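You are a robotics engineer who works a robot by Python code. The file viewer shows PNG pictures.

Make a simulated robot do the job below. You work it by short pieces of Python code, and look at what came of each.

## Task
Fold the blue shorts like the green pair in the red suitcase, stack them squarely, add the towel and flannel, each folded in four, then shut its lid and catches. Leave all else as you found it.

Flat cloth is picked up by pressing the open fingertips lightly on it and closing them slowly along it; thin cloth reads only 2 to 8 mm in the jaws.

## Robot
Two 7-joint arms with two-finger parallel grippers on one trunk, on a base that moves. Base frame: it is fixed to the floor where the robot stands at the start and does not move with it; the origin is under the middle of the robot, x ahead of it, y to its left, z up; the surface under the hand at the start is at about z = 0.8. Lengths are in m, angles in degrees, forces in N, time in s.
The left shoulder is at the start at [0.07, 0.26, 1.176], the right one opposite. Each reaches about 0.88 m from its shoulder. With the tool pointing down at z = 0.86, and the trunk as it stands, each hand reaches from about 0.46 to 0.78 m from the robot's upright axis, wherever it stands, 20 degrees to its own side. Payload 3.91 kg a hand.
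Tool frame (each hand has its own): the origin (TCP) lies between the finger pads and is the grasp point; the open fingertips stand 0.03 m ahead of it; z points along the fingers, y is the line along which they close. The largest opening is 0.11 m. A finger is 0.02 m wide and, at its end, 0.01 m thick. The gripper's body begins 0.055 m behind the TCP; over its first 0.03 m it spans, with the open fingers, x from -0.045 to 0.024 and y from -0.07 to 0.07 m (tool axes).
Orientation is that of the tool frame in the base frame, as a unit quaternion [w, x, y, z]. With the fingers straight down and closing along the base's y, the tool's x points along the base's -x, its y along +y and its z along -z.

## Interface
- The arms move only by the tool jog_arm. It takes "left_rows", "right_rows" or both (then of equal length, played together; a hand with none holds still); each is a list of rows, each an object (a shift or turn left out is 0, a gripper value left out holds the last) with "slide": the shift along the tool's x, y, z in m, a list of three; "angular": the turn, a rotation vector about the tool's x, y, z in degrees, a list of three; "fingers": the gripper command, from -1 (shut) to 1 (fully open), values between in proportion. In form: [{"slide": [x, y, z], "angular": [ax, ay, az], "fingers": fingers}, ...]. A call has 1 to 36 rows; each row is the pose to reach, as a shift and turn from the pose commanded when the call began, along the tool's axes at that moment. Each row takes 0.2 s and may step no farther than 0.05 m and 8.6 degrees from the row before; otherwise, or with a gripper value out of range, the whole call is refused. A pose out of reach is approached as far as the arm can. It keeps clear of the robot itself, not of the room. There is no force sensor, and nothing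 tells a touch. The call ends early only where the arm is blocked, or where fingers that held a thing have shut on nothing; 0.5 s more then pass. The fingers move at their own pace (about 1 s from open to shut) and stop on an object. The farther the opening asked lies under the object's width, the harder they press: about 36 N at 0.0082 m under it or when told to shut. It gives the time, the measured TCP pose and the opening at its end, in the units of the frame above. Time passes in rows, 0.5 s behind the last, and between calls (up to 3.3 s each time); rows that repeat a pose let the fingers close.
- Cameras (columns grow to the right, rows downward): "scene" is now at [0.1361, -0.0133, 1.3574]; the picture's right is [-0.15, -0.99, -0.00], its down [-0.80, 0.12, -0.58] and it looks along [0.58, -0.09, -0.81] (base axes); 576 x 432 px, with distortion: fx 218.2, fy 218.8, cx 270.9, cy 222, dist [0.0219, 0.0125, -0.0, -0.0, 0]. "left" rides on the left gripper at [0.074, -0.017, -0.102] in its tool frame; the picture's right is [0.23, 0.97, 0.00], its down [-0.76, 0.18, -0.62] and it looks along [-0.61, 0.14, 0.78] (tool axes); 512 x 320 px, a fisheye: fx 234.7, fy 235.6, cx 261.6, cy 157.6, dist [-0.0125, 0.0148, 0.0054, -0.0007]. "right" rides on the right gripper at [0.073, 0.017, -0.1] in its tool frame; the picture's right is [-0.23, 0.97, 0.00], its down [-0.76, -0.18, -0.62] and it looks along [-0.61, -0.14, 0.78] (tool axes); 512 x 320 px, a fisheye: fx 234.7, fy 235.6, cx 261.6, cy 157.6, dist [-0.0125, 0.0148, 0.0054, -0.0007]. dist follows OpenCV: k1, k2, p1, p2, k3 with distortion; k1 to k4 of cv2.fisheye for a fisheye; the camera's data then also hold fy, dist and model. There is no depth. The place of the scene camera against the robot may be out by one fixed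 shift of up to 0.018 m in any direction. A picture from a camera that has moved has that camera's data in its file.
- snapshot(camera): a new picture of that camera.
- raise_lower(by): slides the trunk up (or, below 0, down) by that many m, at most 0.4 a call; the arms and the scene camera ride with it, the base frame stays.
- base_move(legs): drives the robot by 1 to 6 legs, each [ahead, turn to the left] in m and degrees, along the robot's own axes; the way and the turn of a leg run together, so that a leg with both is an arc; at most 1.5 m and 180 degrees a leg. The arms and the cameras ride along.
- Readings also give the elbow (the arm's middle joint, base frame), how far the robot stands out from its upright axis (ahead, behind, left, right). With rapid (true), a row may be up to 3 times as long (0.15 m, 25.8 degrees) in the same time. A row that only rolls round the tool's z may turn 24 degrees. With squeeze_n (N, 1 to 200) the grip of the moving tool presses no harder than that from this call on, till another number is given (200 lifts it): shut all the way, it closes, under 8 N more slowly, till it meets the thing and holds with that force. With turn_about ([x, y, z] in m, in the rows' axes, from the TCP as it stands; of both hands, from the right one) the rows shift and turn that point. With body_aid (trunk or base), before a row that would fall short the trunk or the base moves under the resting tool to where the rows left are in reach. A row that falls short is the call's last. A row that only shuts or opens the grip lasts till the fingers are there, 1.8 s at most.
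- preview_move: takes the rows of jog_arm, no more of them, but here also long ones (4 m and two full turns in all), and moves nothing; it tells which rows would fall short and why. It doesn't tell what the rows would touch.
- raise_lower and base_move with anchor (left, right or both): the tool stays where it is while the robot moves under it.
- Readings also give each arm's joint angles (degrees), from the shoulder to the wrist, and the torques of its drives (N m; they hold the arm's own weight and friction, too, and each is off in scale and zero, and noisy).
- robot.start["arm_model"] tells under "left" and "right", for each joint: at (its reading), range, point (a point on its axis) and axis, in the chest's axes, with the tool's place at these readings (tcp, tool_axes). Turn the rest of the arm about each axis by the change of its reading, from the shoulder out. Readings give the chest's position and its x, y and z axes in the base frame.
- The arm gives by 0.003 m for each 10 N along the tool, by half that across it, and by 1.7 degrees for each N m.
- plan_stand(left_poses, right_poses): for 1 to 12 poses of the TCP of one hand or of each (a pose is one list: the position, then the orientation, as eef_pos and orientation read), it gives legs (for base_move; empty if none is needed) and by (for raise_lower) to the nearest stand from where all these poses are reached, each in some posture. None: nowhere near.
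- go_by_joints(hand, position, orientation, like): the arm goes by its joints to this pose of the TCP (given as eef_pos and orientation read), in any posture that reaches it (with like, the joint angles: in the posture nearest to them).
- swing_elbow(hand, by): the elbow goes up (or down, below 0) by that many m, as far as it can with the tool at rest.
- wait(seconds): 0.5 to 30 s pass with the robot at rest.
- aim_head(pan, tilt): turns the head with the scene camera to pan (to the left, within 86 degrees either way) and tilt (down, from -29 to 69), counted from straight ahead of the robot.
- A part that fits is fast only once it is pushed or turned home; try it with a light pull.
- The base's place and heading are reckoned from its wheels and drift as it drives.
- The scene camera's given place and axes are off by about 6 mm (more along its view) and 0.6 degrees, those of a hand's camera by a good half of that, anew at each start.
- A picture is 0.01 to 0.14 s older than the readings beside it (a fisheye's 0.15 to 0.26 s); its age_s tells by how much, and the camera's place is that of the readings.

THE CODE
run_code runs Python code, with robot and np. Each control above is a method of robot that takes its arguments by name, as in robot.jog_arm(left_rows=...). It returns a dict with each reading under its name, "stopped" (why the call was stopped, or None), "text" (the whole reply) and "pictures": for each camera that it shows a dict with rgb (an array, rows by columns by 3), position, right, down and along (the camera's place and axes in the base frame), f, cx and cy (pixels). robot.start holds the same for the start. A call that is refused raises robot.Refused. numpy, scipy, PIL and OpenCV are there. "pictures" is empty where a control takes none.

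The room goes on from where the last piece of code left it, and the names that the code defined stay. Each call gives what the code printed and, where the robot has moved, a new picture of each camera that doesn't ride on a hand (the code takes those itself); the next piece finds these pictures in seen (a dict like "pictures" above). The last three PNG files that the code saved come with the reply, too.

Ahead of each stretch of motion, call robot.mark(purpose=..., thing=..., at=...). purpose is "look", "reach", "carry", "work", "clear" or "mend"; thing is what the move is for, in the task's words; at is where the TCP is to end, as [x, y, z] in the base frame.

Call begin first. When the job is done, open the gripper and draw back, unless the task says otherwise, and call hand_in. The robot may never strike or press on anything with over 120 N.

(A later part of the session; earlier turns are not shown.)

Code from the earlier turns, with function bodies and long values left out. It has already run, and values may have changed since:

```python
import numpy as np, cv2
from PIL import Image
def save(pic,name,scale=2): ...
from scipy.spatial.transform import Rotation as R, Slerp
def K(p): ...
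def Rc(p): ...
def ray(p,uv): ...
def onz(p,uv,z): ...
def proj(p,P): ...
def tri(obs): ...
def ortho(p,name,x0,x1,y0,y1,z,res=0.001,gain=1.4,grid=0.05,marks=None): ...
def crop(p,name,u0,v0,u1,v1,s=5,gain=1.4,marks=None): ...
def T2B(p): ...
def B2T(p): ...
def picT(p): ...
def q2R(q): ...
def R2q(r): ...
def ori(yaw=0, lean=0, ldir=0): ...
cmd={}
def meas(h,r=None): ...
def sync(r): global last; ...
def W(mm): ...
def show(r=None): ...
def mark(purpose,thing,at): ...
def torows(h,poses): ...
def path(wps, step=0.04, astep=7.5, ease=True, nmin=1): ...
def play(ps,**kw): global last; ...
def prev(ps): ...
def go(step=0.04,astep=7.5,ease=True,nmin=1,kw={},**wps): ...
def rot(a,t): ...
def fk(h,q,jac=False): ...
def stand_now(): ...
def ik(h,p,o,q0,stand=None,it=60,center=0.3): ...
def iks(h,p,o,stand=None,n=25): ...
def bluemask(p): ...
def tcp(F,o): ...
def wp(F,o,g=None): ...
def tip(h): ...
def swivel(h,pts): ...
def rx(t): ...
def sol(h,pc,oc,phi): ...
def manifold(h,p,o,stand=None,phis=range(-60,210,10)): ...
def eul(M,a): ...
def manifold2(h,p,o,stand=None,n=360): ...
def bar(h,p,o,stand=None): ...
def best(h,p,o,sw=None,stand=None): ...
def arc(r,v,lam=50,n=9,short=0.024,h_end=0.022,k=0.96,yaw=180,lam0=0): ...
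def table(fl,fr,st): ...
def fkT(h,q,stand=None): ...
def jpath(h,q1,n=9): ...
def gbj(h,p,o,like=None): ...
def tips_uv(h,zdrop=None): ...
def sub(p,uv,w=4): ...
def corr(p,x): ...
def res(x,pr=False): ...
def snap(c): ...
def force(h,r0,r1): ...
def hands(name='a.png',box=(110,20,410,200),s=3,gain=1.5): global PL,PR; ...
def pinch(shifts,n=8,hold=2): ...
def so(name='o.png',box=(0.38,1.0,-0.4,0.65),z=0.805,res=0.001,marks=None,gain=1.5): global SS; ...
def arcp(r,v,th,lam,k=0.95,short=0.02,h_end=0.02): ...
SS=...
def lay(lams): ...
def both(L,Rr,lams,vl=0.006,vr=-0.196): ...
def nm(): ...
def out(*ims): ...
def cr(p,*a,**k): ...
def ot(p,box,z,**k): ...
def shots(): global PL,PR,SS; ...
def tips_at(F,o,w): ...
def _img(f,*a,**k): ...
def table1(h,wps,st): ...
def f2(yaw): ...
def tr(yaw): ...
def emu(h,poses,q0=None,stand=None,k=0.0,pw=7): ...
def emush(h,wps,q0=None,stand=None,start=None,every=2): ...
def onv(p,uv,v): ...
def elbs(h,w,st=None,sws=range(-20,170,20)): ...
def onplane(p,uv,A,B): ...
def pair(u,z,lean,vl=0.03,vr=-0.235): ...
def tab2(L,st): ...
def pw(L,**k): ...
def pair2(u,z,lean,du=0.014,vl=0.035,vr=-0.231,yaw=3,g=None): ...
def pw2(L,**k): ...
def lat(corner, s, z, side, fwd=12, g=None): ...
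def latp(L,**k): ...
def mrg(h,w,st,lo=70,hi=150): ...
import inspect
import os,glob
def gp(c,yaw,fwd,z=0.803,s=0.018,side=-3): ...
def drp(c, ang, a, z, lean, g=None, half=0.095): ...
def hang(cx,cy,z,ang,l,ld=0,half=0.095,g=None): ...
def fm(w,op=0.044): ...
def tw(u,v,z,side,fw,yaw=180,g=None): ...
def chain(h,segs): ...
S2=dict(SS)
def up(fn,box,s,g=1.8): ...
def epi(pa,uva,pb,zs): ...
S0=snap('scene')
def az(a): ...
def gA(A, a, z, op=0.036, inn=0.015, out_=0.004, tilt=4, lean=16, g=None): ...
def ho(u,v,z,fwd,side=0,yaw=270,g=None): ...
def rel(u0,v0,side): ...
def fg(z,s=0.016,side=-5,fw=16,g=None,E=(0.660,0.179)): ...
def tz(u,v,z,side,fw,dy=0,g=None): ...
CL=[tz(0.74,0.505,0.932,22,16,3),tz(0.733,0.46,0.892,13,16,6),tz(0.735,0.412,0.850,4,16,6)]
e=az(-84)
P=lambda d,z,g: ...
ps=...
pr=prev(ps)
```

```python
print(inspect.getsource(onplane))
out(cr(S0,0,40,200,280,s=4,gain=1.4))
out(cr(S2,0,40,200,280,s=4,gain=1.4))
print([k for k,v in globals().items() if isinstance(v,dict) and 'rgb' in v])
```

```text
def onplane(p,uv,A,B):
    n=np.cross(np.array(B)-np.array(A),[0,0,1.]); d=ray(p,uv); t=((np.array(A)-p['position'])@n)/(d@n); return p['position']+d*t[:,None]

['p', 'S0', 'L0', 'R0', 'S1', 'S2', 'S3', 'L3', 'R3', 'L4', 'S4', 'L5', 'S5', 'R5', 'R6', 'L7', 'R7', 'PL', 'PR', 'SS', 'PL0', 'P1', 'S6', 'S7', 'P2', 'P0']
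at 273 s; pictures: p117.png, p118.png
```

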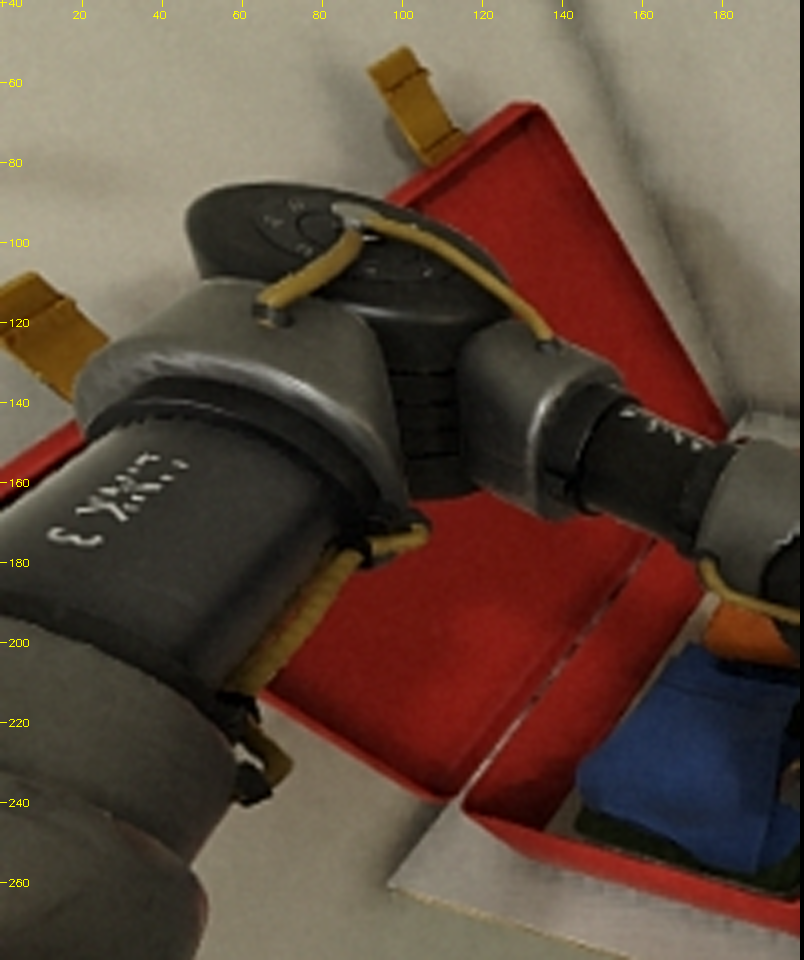

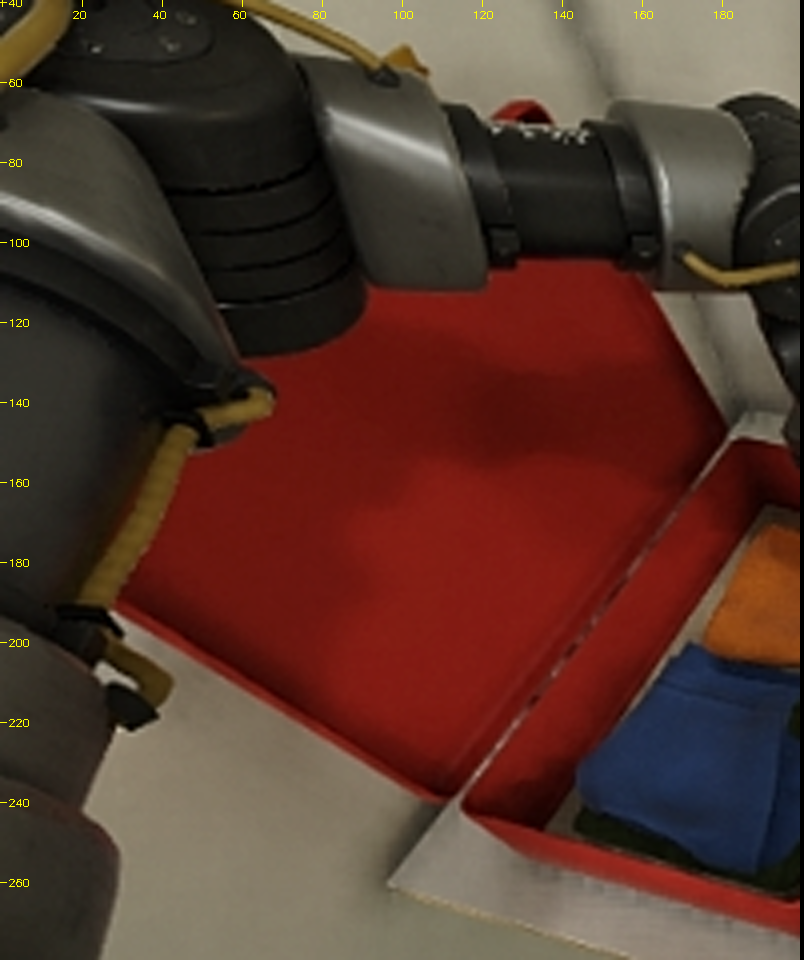

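```python
def onu(p,uv,u):
    d=ray(p,uv); t=(u-p['position'][0])/d[:,0]; return p['position']+d*t[:,None]
def onv_(p,uv,v):
    d=ray(p,uv); t=(v-p['position'][1])/d[:,1]; return p['position']+d*t[:,None]
print('near rim corner base',onz(S0,[(115.5,241.5)],0.88).round(3))
print('far',onu(S0,[(128,65.5),(135,66),(180.5,146),(184,149)],0.878).round(3))
print('near',onu(S2,[(112,239),(104,238.5),(28,189),(28,192),(0,166)],0.44).round(3))
for v in (0.64,0.66,0.68):
    print(v,'far flap',onv_(S0,[(91.5,57),(101,51),(107,81),(116,73)],v).round(3).tolist())
    print(v,'near flap',onv_(S0,[(6,107),(27,125),(18,139),(0,158),(0,166)],v).round(3).tolist())
out(cr(S0,80,45,145,100,s=14,gain=1.5),cr(S0,0,100,50,170,s=11,gain=1.5))
for k in ['L0','L3','L4','L5','L7','PL0','S1','S3','S4','S5','S6','S7']:
    q=globals()[k]; print(k,np.round(q['position'],2),np.round(q['along'],2))
```

```text
near rim corner base [[0.447 0.595 0.88 ]]
far [[0.878 0.663 1.163]
 [0.878 0.639 1.165]
 [0.878 0.605 0.894]
 [0.878 0.594 0.882]]
near [[0.44  0.573 0.92 ]
 [0.44  0.612 0.903]
 [0.44  0.622 1.119]
 [0.44  0.64  1.103]
 [0.44  0.597 1.187]]
0.64 far flap [[0.764, 0.64, 1.227], [0.798, 0.64, 1.227], [0.766, 0.64, 1.176], [0.805, 0.64, 1.178]]
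0.64 near flap [[0.542, 0.64, 1.228], [0.542, 0.64, 1.193], [0.511, 0.64, 1.183], [0.464, 0.64, 1.174], [0.452, 0.64, 1.165]]
0.66 far flap [[0.781, 0.66, 1.219], [0.816, 0.66, 1.218], [0.782, 0.66, 1.165], [0.822, 0.66, 1.167]]
0.66 near flap [[0.55, 0.66, 1.22], [0.551, 0.66, 1.183], [0.518, 0.66, 1.173], [0.47, 0.66, 1.164], [0.458, 0.66, 1.154]]
0.68 far flap [[0.797, 0.68, 1.21], [0.833, 0.68, 1.21], [0.798, 0.68, 1.155], [0.84, 0.68, 1.157]]
0.68 near flap [[0.559, 0.68, 1.211], [0.56, 0.68, 1.173], [0.526, 0.68, 1.163], [0.476, 0.68, 1.154], [0.463, 0.68, 1.144]]
L0 [0.31 0.04 1.13] [ 0.52  0.34 -0.78]
L3 [ 0.5  -0.03  1.2 ] [ 0.61  0.14 -0.78]
L4 [0.65 0.1  1.07] [-0.14  0.6  -0.79]
L5 [0.75 0.37 0.99] [-0.78  0.35 -0.53]
L7 [0.84 0.05 0.98] [-0.38 -0.14 -0.91]
PL0 [0.51 0.07 1.07] [-0.05 -0.14 -0.99]
S1 [ 0.13 -0.04  1.37] [ 0.58 -0.4  -0.71]
S3 [0.32 0.05 1.42] [ 0.52  0.09 -0.85]
S4 [0.32 0.05 1.42] [ 0.52  0.09 -0.85]
S5 [0.32 0.05 1.42] [ 0.52  0.09 -0.85]
S6 [0.24 0.04 1.52] [ 0.52  0.1  -0.85]
S7 [0.24 0.02 1.52] [ 0.53  0.03 -0.85]
at 273 s; pictures: p119.png
```

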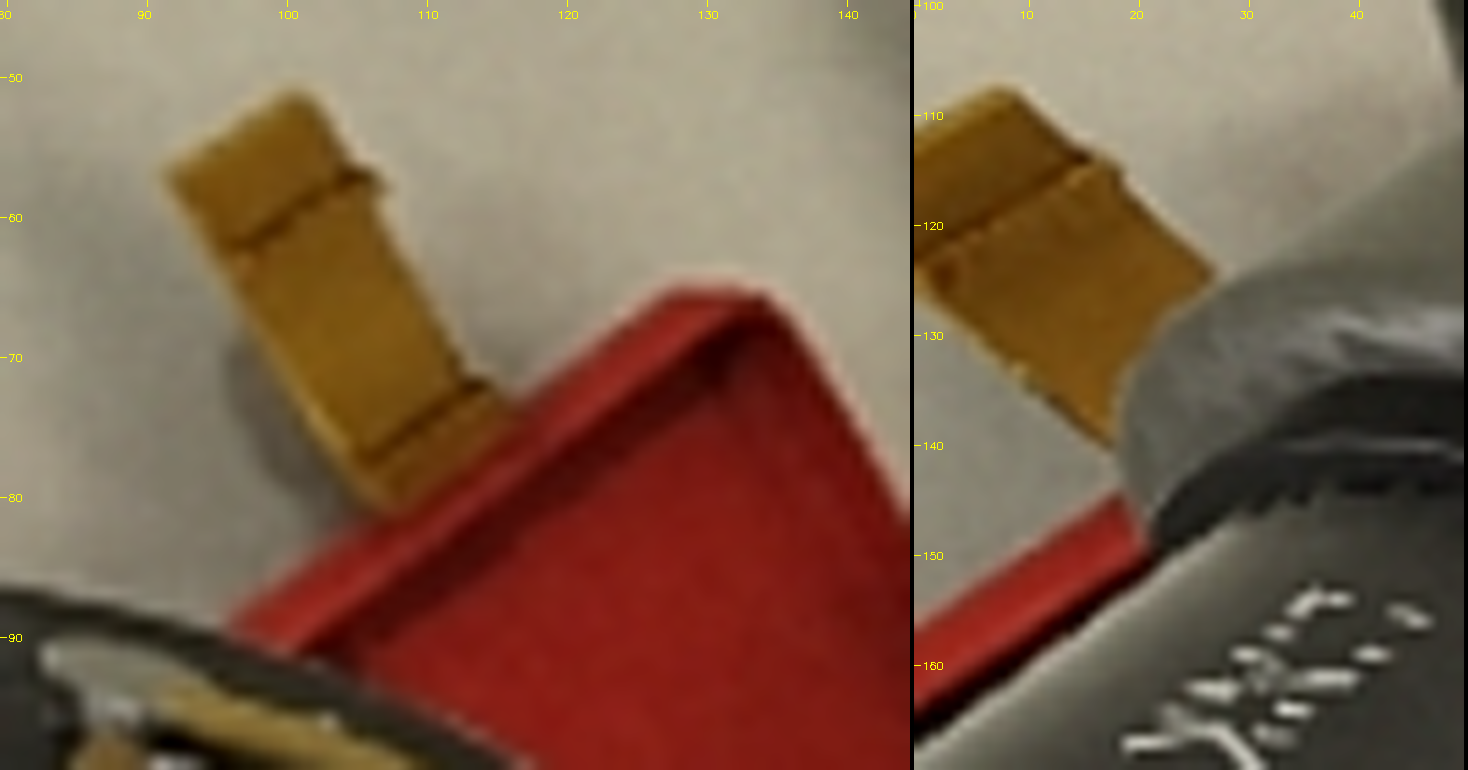

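```python
HG=np.array([0.598,0.882]); LL_=0.286; TT=0.022
def edge(th):
    t=np.radians(th); return HG+LL_*np.array([-np.cos(t),np.sin(t)])+TT/2*np.array([np.sin(t),np.cos(t)])
def lidw(th,phi,dep=0.028,off=0.0,fw=12,u=0.668,g=None):
    p=np.radians(phi); F=edge(th)+dep*np.array([np.sin(p),-np.cos(p)])+off*np.array([np.cos(p),np.sin(p)])
    return tz(u,F[0],F[1],phi,fw,0,g)
st=stand_now()
for phi in (35,45,55):
  for fw in (0,12,24):
    print(phi,fw,end=' '); elbs('left',lidw(98,phi,fw=fw),st,sws=range(-20,200,20))
for th,phi in ((70,45),(45,45),(20,50),(6,55),(6,45)):
  for fw in (0,12,24):
    w=lidw(th,phi,fw=fw); print(th,phi,fw,bar('left',w[0],w[1],st))
```

```text
35 0 [0.67 0.65 1.17]  120:(0.45 0.53 1.46)m3
35 12 [0.66 0.65 1.16]  100:(0.40 0.59 1.44)m2 120:(0.41 0.56 1.48)m8
35 24 [0.66 0.65 1.16]  -20:(0.43 0.47 1.05)m1 0:(0.39 0.51 1.06)m2 20:(0.37 0.55 1.08)m1 100:(0.35 0.61 1.45)m16 120:(0.37 0.58 1.50)m12 140:(0.39 0.52 1.54)m0
45 0 [0.67 0.65 1.17] 
45 12 [0.66 0.65 1.16]  120:(0.43 0.55 1.47)m7 140:(0.43 0.52 1.50)m0
45 24 [0.66 0.65 1.16]  0:(0.38 0.51 1.05)m6 20:(0.36 0.54 1.06)m7 40:(0.34 0.58 1.10)m6 60:(0.34 0.61 1.16)m3 100:(0.38 0.60 1.44)m8 120:(0.38 0.59 1.46)m15
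55 0 [0.67 0.65 1.16] 
55 12 [0.66 0.65 1.16]  40:(0.36 0.59 1.13)m0
55 24 [0.66 0.65 1.16]  -20:(0.43 0.47 1.05)m2 20:(0.34 0.56 1.07)m2 40:(0.33 0.59 1.10)m10 60:(0.33 0.62 1.16)m9 80:(0.34 0.64 1.22)m5 120:(0.41 0.56 1.46)m9
70 45 0 ....................00.....
70 45 12 ...........................
70 45 24 ...................0.......
45 45 0 .....................0.....
45 45 12 ......................0....
45 45 24 ...........................
20 50 0 ...........................
20 50 12 ......................0....
20 50 24 ...........................
6 55 0 ...........................
6 55 12 ...........................
6 55 24 ...........................
6 45 0 .....................00....
6 45 12 .....................0.....
6 45 24 .....................0.....
at 273 s; pictures: none, as the robot has not moved
```

```python
import time; t0=time.time()
def mg(w,st,h='left',lo=90,hi=160):
    res=[x for x in manifold2(h,w[0],w[1],st,n=120) if lo<=x[0]<=hi]
    if not res: return '   --      '
    x=max(res,key=lambda x:x[1]); return '%2d(%.2f %.2f)'%(x[1],x[3][1],x[3][2])
for u in (0.67,0.72):
  for fw in (12,24):
    for phi in (22,30,38):
        print(u,fw,phi,' | '.join(mg(lidw(th,phi,fw=fw,u=u),st) for th in (98,80,60,40,20,5)))
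print(time.time()-t0)
```

```text
0.67 12 22 14(0.59 1.46) |  8(0.57 1.47) | 11(0.51 1.48) | 10(0.46 1.44) | 13(0.40 1.39) | 12(0.39 1.31)
0.67 12 30 12(0.58 1.47) |  6(0.55 1.48) |  8(0.48 1.49) |  8(0.42 1.45) |  8(0.37 1.37) |  9(0.34 1.31)
0.67 12 38  9(0.57 1.47) |  2(0.53 1.48) |  5(0.45 1.49) |  4(0.38 1.44) |  6(0.32 1.37) |  5(0.30 1.30)
0.67 24 22 23(0.62 1.45) | 15(0.60 1.46) | 10(0.54 1.48) | 10(0.46 1.46) | 13(0.41 1.37) | 11(0.39 1.31)
0.67 24 30 18(0.62 1.45) | 12(0.57 1.47) |  8(0.51 1.49) |  8(0.42 1.46) |  9(0.36 1.38) |  8(0.34 1.31)
0.67 24 38 15(0.61 1.45) |  7(0.55 1.48) |  6(0.47 1.49) |  3(0.39 1.44) |  4(0.32 1.37) |  3(0.31 1.29)
0.72 12 22 11(0.57 1.44) |  9(0.54 1.46) | 12(0.49 1.47) | 12(0.43 1.44) | 14(0.40 1.37) | 16(0.38 1.31)
0.72 12 30 10(0.56 1.44) |  8(0.52 1.47) |  8(0.46 1.47) |  9(0.40 1.44) |  9(0.36 1.36) | 10(0.34 1.30)
0.72 12 38  7(0.55 1.44) |  5(0.50 1.47) |  5(0.43 1.47) |  7(0.36 1.43) |  7(0.31 1.36) |  7(0.30 1.29)
0.72 24 22 17(0.61 1.41) | 14(0.58 1.45) | 14(0.52 1.46) | 16(0.47 1.43) | 15(0.41 1.37) | 17(0.40 1.30)
0.72 24 30 15(0.61 1.42) | 10(0.57 1.44) | 11(0.50 1.47) | 10(0.42 1.44) | 11(0.37 1.37) | 11(0.35 1.30)
0.72 24 38 13(0.60 1.42) |  6(0.55 1.45) |  5(0.46 1.48) |  6(0.38 1.44) |  5(0.32 1.37) |  7(0.31 1.29)
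0.3678867816925049
at 273 s; pictures: none, as the robot has not moved
```

```python
print('wall corner',onu(S0,[(145,40),(160,84),(178,130)],1.01).round(3))
def cage(th,phi,dep=0.02,clr=0.012,u=0.69,fw=12,shift=0.0):
    t=np.radians(th); p=np.radians(phi); a=np.array([-np.cos(t),np.sin(t)]); b=np.array([np.sin(t),np.cos(t)])
    d=np.array([np.sin(p),-np.cos(p)]); n=np.array([np.cos(p),np.sin(p)])
    Cf=HG+LL_*a; Cb=Cf+TT*b; D=max(Cf@d,Cb@d)+dep
    P=[Cf,Cb]+[C-a*(D-C@d)/(-a@d) for C in (Cf,Cb)]
    ns=[x@n for x in P]; op=max(ns)-min(ns)+clr; F=D*d+((max(ns)+min(ns))/2+shift)*n
    return F,op
for th,phi in ((98,36),(85,32),(70,30),(50,30),(30,32),(15,35),(5,36)): print(th,phi,cage(th,phi))
def cw(th,phi,op=None,u=0.69,fw=12,back=0.0,**k):
    F,o=cage(th,phi,**k); p=np.radians(phi); F=F-back*np.array([np.sin(p),-np.cos(p)])
    return tz(u,F[0],F[1],phi,fw,0,W(1000*(op or o)))
AP=[tz(0.725,0.42,1.06,18,14,2,W(60)),tz(0.70,0.53,1.18,30,12,0),cw(98,36,op=0.066,back=0.075)]
q1=emush('left',AP+[cw(98,36,op=0.066)],every=2); print()
DN=[cw(85,32),cw(70,30),cw(50,30),cw(30,32),cw(15,35),cw(5,36)]
emush('left',DN,q0=q1,start=cw(98,36),every=2)
pr=prev(path({'left':AP+[cw(98,36,op=0.066)]+DN}))
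```

```text
wall corner [[1.01  0.682 1.177]
 [1.01  0.696 1.048]
 [1.01  0.704 0.856]]
98 36 (array([0.6511612 , 1.13131005]), np.float64(0.0618973744985085))
85 32 (array([0.59079745, 1.14262591]), np.float64(0.046881686217844484))
70 30 (array([0.5196552 , 1.13448954]), np.float64(0.03786592507565566))
50 30 (array([0.43536302, 1.09023468]), np.float64(0.03786592507565566))
30 32 (array([0.37598948, 1.01745855]), np.float64(0.04755072974838846))
15 35 (array([0.35185284, 0.95268834]), np.float64(0.0575009529888557))
5 36 (array([0.34771531, 0.90736317]), np.float64(0.06854093605194832))
[0.73 0.37 0.99] [  97.   29. -115.   92.  -69.  -12.  -31.] elb [0.52 0.49 1.33] w5 [0.67 0.33 1.25] err 0.000
[0.72 0.4  1.07] [ 106.   30. -116.   95.  -78.   -8.  -31.] elb [0.51 0.49 1.38] w5 [0.67 0.33 1.32] err 0.000
[0.71 0.44 1.14] [ 115.   31. -119.   97.  -84.   -4.  -36.] elb [0.49 0.5  1.43] w5 [0.66 0.34 1.38] err 0.000
[0.7  0.49 1.2 ] [ 126.   33. -127.   97.  -84.   -0.  -43.] elb [0.46 0.51 1.48] w5 [0.64 0.37 1.43] err 0.002
[0.69 0.57 1.21] [ 130.   37. -134.   95.  -84.   -4.  -52.] elb [0.43 0.53 1.49] w5 [0.63 0.43 1.43] err 0.000
[0.68 0.63 1.18] [ 126.   42. -137.   91.  -79.  -11.  -59.] elb [0.42 0.56 1.46] w5 [0.64 0.48 1.4 ] err 0.000
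[0.68 0.63 1.16] [ 124.   43. -138.   90.  -77.  -13.  -59.] elb [0.43 0.56 1.45] w5 [0.64 0.49 1.38] err 0.000

[0.68 0.61 1.16] [ 124.   42. -136.   92.  -79.  -11.  -56.] elb [0.43 0.56 1.45] w5 [0.64 0.47 1.38] err 0.000
[0.68 0.53 1.16] [ 124.   37. -131.   99.  -82.   -6.  -44.] elb [0.45 0.53 1.46] w5 [0.63 0.4  1.39] err 0.000
[0.68 0.46 1.14] [ 121.   29. -129.  104.  -83.   -4.  -31.] elb [0.49 0.49 1.46] w5 [0.63 0.33 1.37] err 0.000
[0.68 0.4  1.09] [ 114.   19. -129.  105.  -82.   -5.  -20.] elb [0.53 0.43 1.44] w5 [0.63 0.26 1.32] err 0.000
[0.68 0.35 1.03] [ 106.   10. -131.  100.  -80.   -8.  -12.] elb [0.56 0.38 1.39] w5 [0.64 0.21 1.25] err 0.000
[0.68 0.33 0.95] [  96.    4. -135.   92.  -79.  -12.  -10.] elb [0.58 0.34 1.32] w5 [0.64 0.18 1.16] err 0.000
[0.68 0.33 0.93] [  94.    3. -136.   89.  -78.  -13.  -10.] elb [0.58 0.33 1.31] w5 [0.65 0.18 1.15] err 0.000
24 rows: every row is in reach
at 273 s; pictures: scene
```

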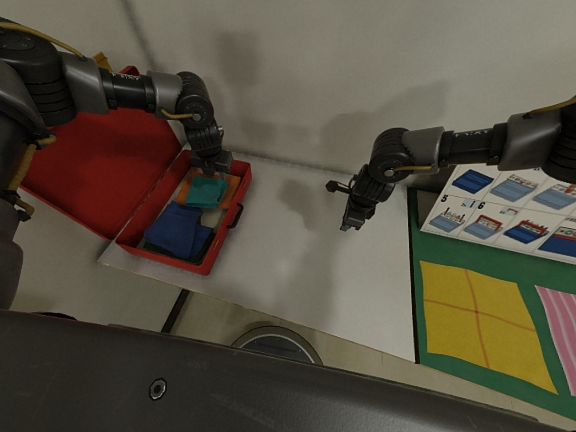

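```python
fs=sorted(glob.glob('*.png')+glob.glob('*.jpg'),key=os.path.getmtime); print([f for f in fs if not f.startswith('p0') and not f.startswith('p1')])
th=[]
for f in fs[:36]:
    im=Image.open(f).convert('RGB'); im.thumbnail((300,200)); c=Image.new('RGB',(300,215)); c.paste(im,(0,15))
    from PIL import ImageDraw; ImageDraw.Draw(c).text((2,2),f,fill=(255,255,0)); th.append(np.array(c))
while len(th)%6: th.append(np.zeros_like(th[0]))
out(np.vstack([np.hstack(th[i:i+6]) for i in range(0,len(th),6)]))
```

```text
['scene.png', 'left.png', 'right.png', 's1.png', 's2.png', 'c1.png', 'c0.png', 'o1.png', 's.png', 'l.png', 'r.png', 'o.png', 'o0.png', 'c.png', 'b.png', 'a.png']
at 273 s; pictures: p120.png
```

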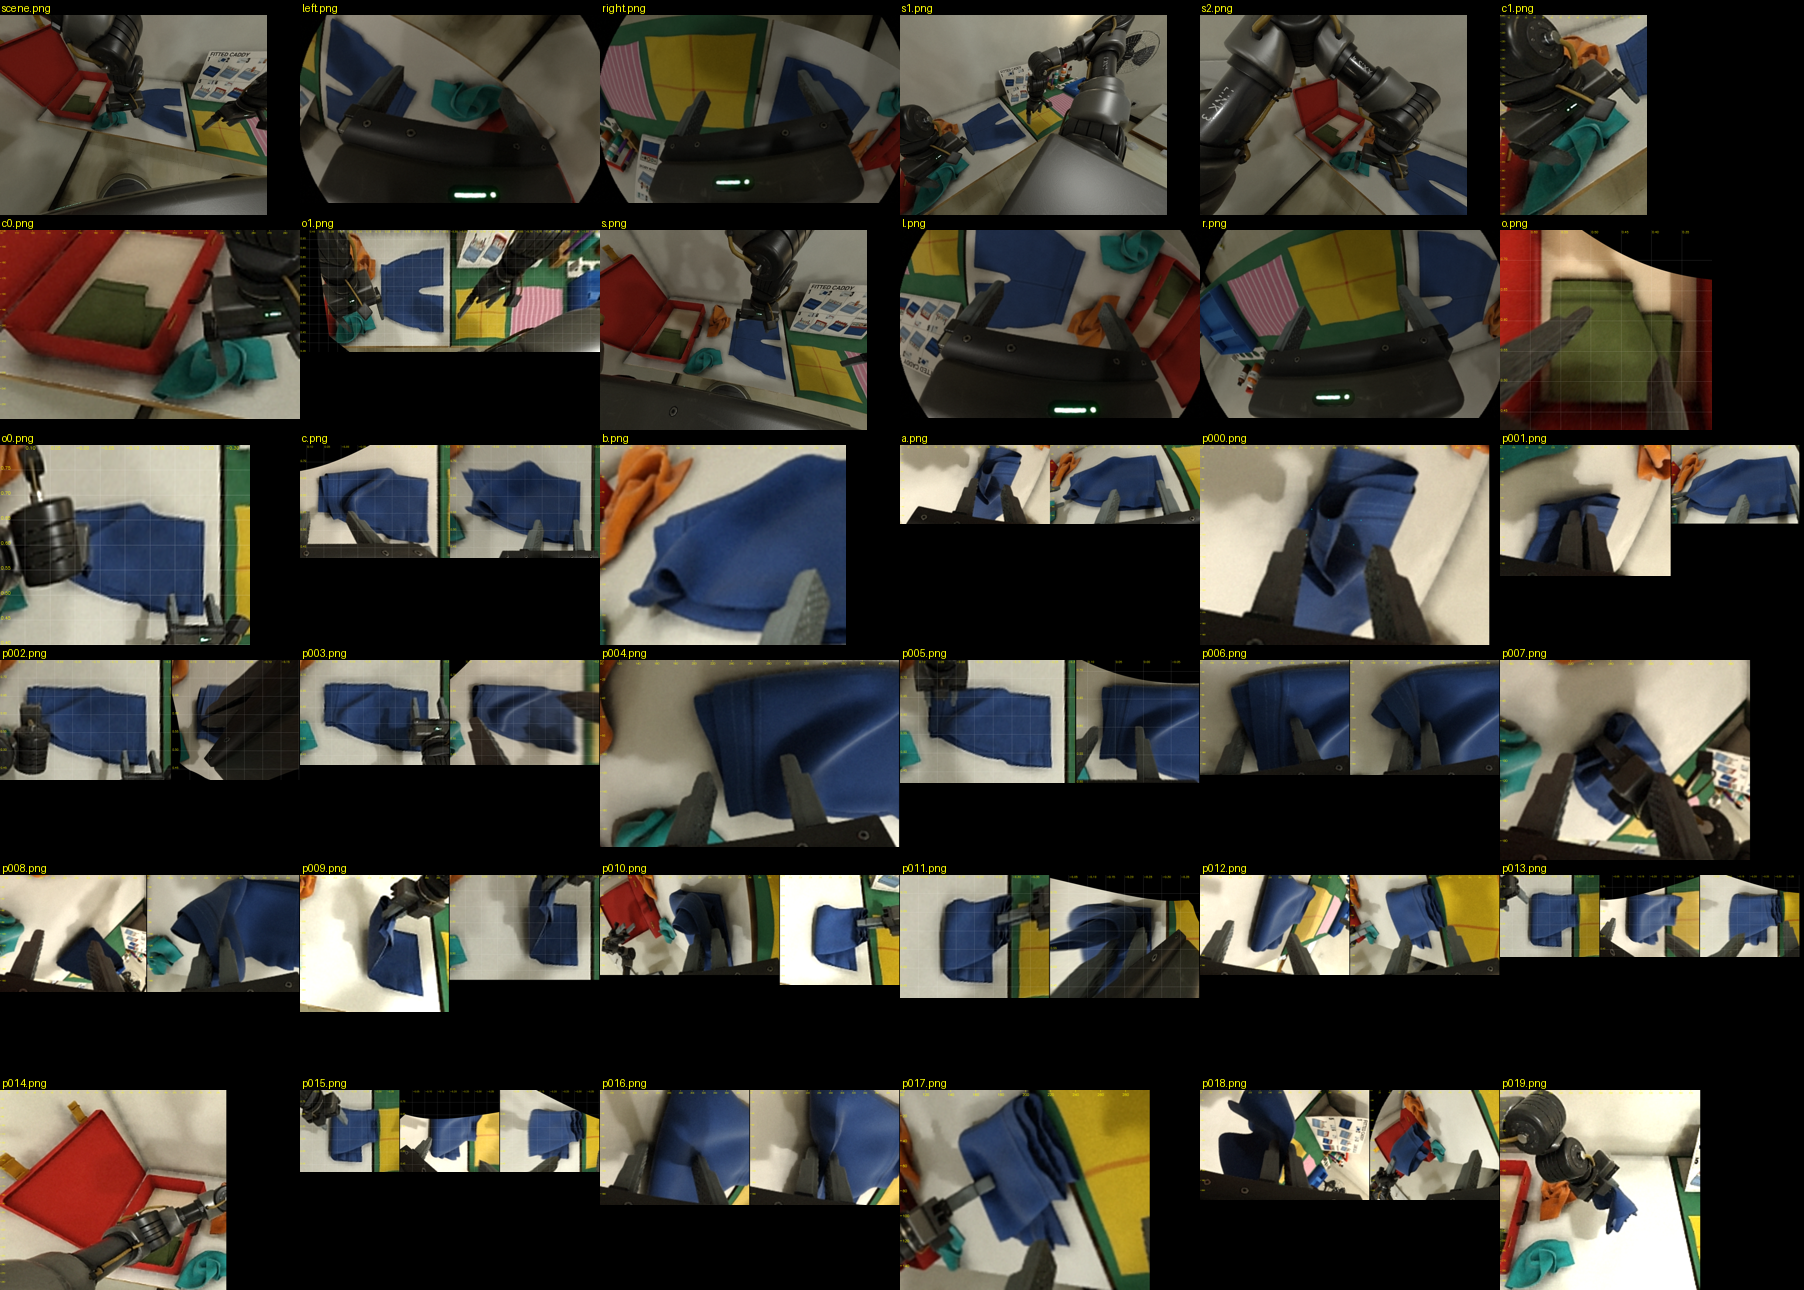

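```python
th=[]
for f in fs[36:48]:
    im=Image.open(f).convert('RGB'); im.thumbnail((450,330)); c=Image.new('RGB',(450,345)); c.paste(im,(0,15))
    ImageDraw.Draw(c).text((2,2),f,fill=(255,255,0)); th.append(np.array(c))
out(np.vstack([np.hstack(th[i:i+4]) for i in range(0,len(th),4)]))
```

```text
at 273 s; pictures: p121.png
```

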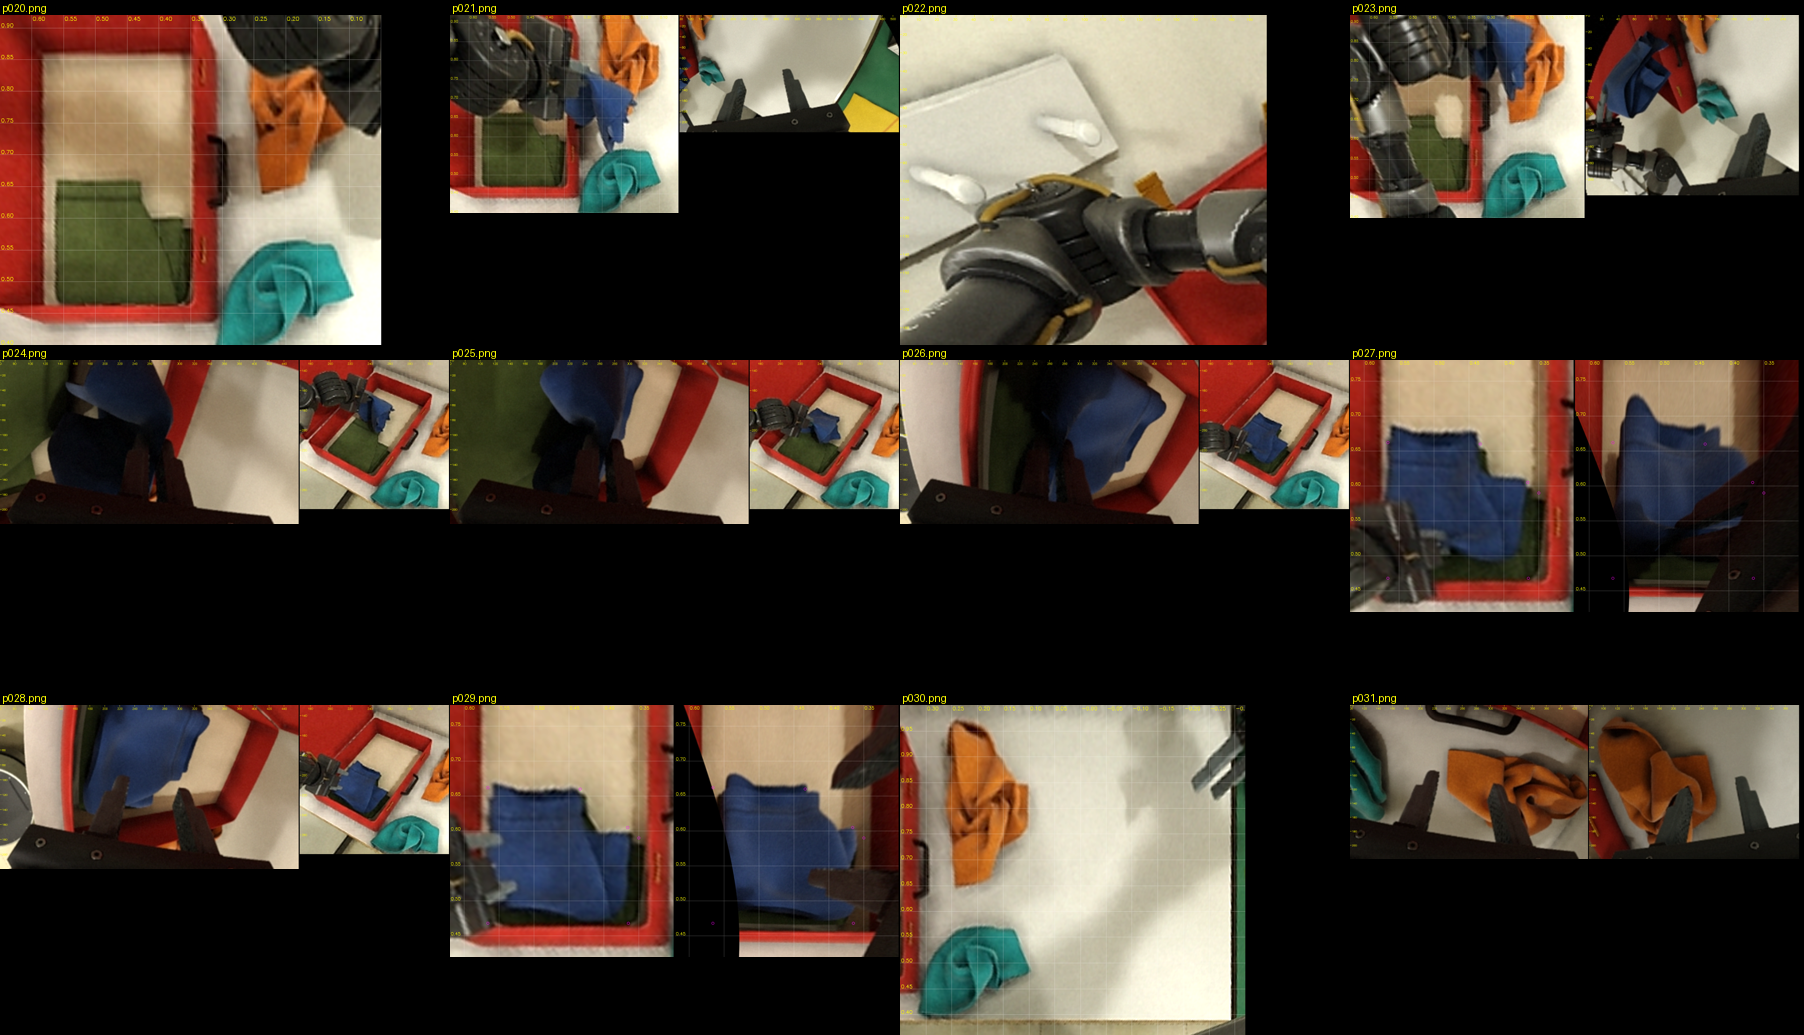

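```python
mark('look','lid',cmd['left'][0])
c0=dict(cmd); r=robot.aim_head(pan=38,tilt=38); sync(r); cmd.update(c0); SS=snap('scene')
out(cr(SS,0,0,576,432,s=2,gain=1.2,marks=[(0.43,0.70,1.45),(0.43,0.70,1.55),(0.48,0.63,1.29),(0.878,0.639,1.165),(0.44,0.639,1.165),(1.01,0.70,1.2),(1.01,0.70,1.0)]))
```

```text
at 274 s; pictures: scene, p122.png
```

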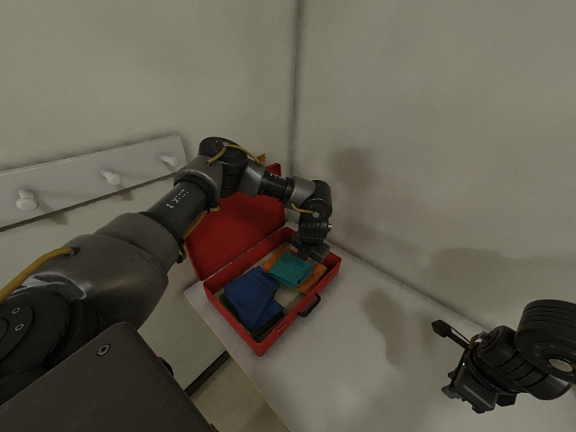

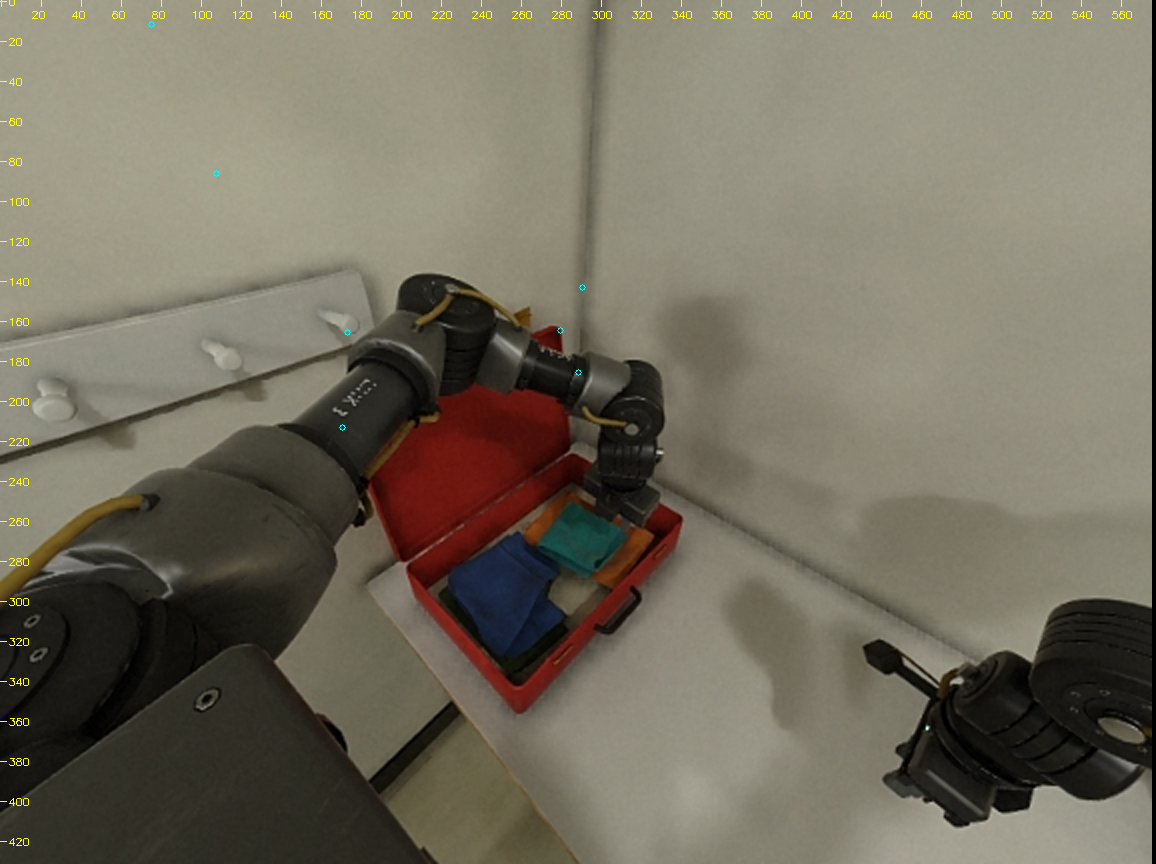

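```python
AP=[tz(0.725,0.42,1.06,15,14,2,W(64)),tz(0.70,0.53,1.17,25,12,0),cw(98,35,op=0.066,back=0.06)]
ps=path({'left':AP},step=0.035); pr=prev(ps); emush('left',AP,every=2)
if 'every row' in pr['text']:
    mark('reach','lid',cw(98,35)[0]); play(ps); show(); shots()
    mk=[(u,v,z) for u in (0.6,0.69,0.78,0.878) for v,z in ((0.638,1.165),(0.660,1.162))]
    out(cr(PL,0,0,512,320,s=2,gain=1.3,marks=mk),cr(SS,150,110,350,360,s=3.5,gain=1.2,marks=mk))
```

```text
12 rows: every row is in reach
[0.73 0.37 0.99] [  97.   30. -115.   92.  -69.  -12.  -31.] elb [0.52 0.49 1.33] w5 [0.67 0.34 1.25] err 0.000
[0.72 0.4  1.06] [ 105.   31. -115.   95.  -76.   -8.  -32.] elb [0.51 0.5  1.38] w5 [0.67 0.34 1.31] err 0.000
[0.71 0.43 1.12] [ 113.   33. -117.   96.  -81.   -3.  -36.] elb [0.49 0.51 1.42] w5 [0.66 0.36 1.37] err 0.000
[0.7  0.48 1.18] [ 122.   36. -122.   96.  -84.    0.  -44.] elb [0.46 0.52 1.46] w5 [0.64 0.38 1.42] err 0.001
[0.69 0.54 1.2 ] [ 127.   38. -129.   94.  -84.   -2.  -51.] elb [0.44 0.54 1.48] w5 [0.64 0.42 1.43] err 0.001
[0.68 0.6  1.2 ] [ 128.   40. -133.   92.  -84.   -8.  -57.] elb [0.42 0.55 1.47] w5 [0.63 0.46 1.42] err 0.000
left p [0.6848 0.6001 1.2047] err [ 1.   0.3 -0.3] z [ 0.21  0.56 -0.8 ] y [-0.   -0.82 -0.57] w 0.0669 q [130.7, 38.3, -139.6, 92.7, -79.1, -4.9, -55.8] elb [0.42 0.54 1.49]
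right p [ 0.694  -0.0671  0.9147] err [ 0.2  0.  -0.1] z [ 0.11  0.04 -0.99] y [ 0.99 -0.07  0.1 ] w 0.0296 q [91.3, 18.5, -119.6, 97.2, -58.0, -8.2, -92.7] elb [ 0.63 -0.28  1.3 ]
base [0.156 0.028] 6.0 chest z 1.3024 t 277.3 stopped None
at 277 s; pictures: scene, p123.png
```

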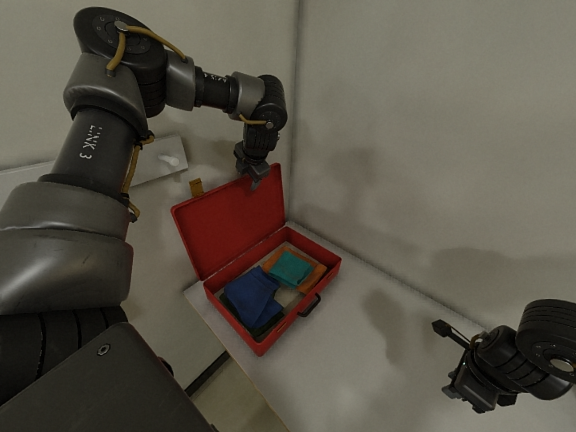

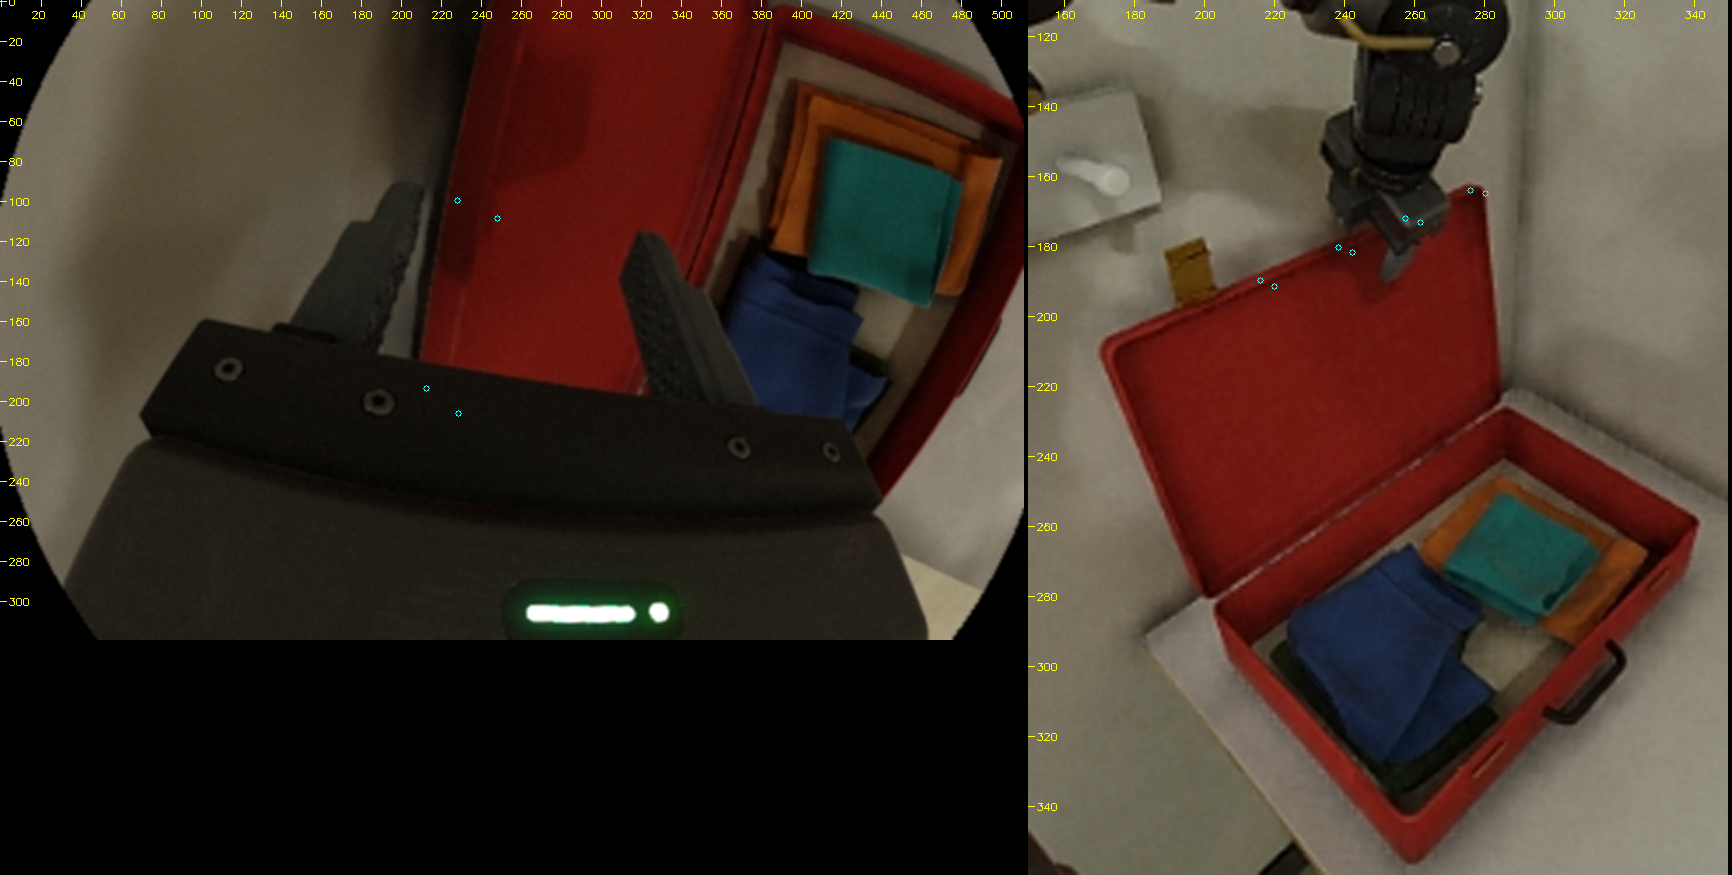

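```python
S8=dict(SS); S8['rgb']=np.mean([snap('scene')['rgb'].astype(float) for _ in range(4)]+[SS['rgb'].astype(float)],0).astype(np.uint8)
out(cr(PL,190,40,290,180,s=6,gain=2.0),cr(S8,165,160,245,220,s=13,gain=1.5))
out(ot(S8,(0.43,0.89,0.30,0.62),0.845,res=0.0005,gain=1.4),ot(S8,(0.43,0.89,0.30,0.62),0.815,res=0.0005,gain=2.0),ot(PL,(0.43,0.89,0.30,0.62),0.84,res=0.0005,gain=1.6))
```

```text
at 277 s; pictures: p124.png, p125.png
```

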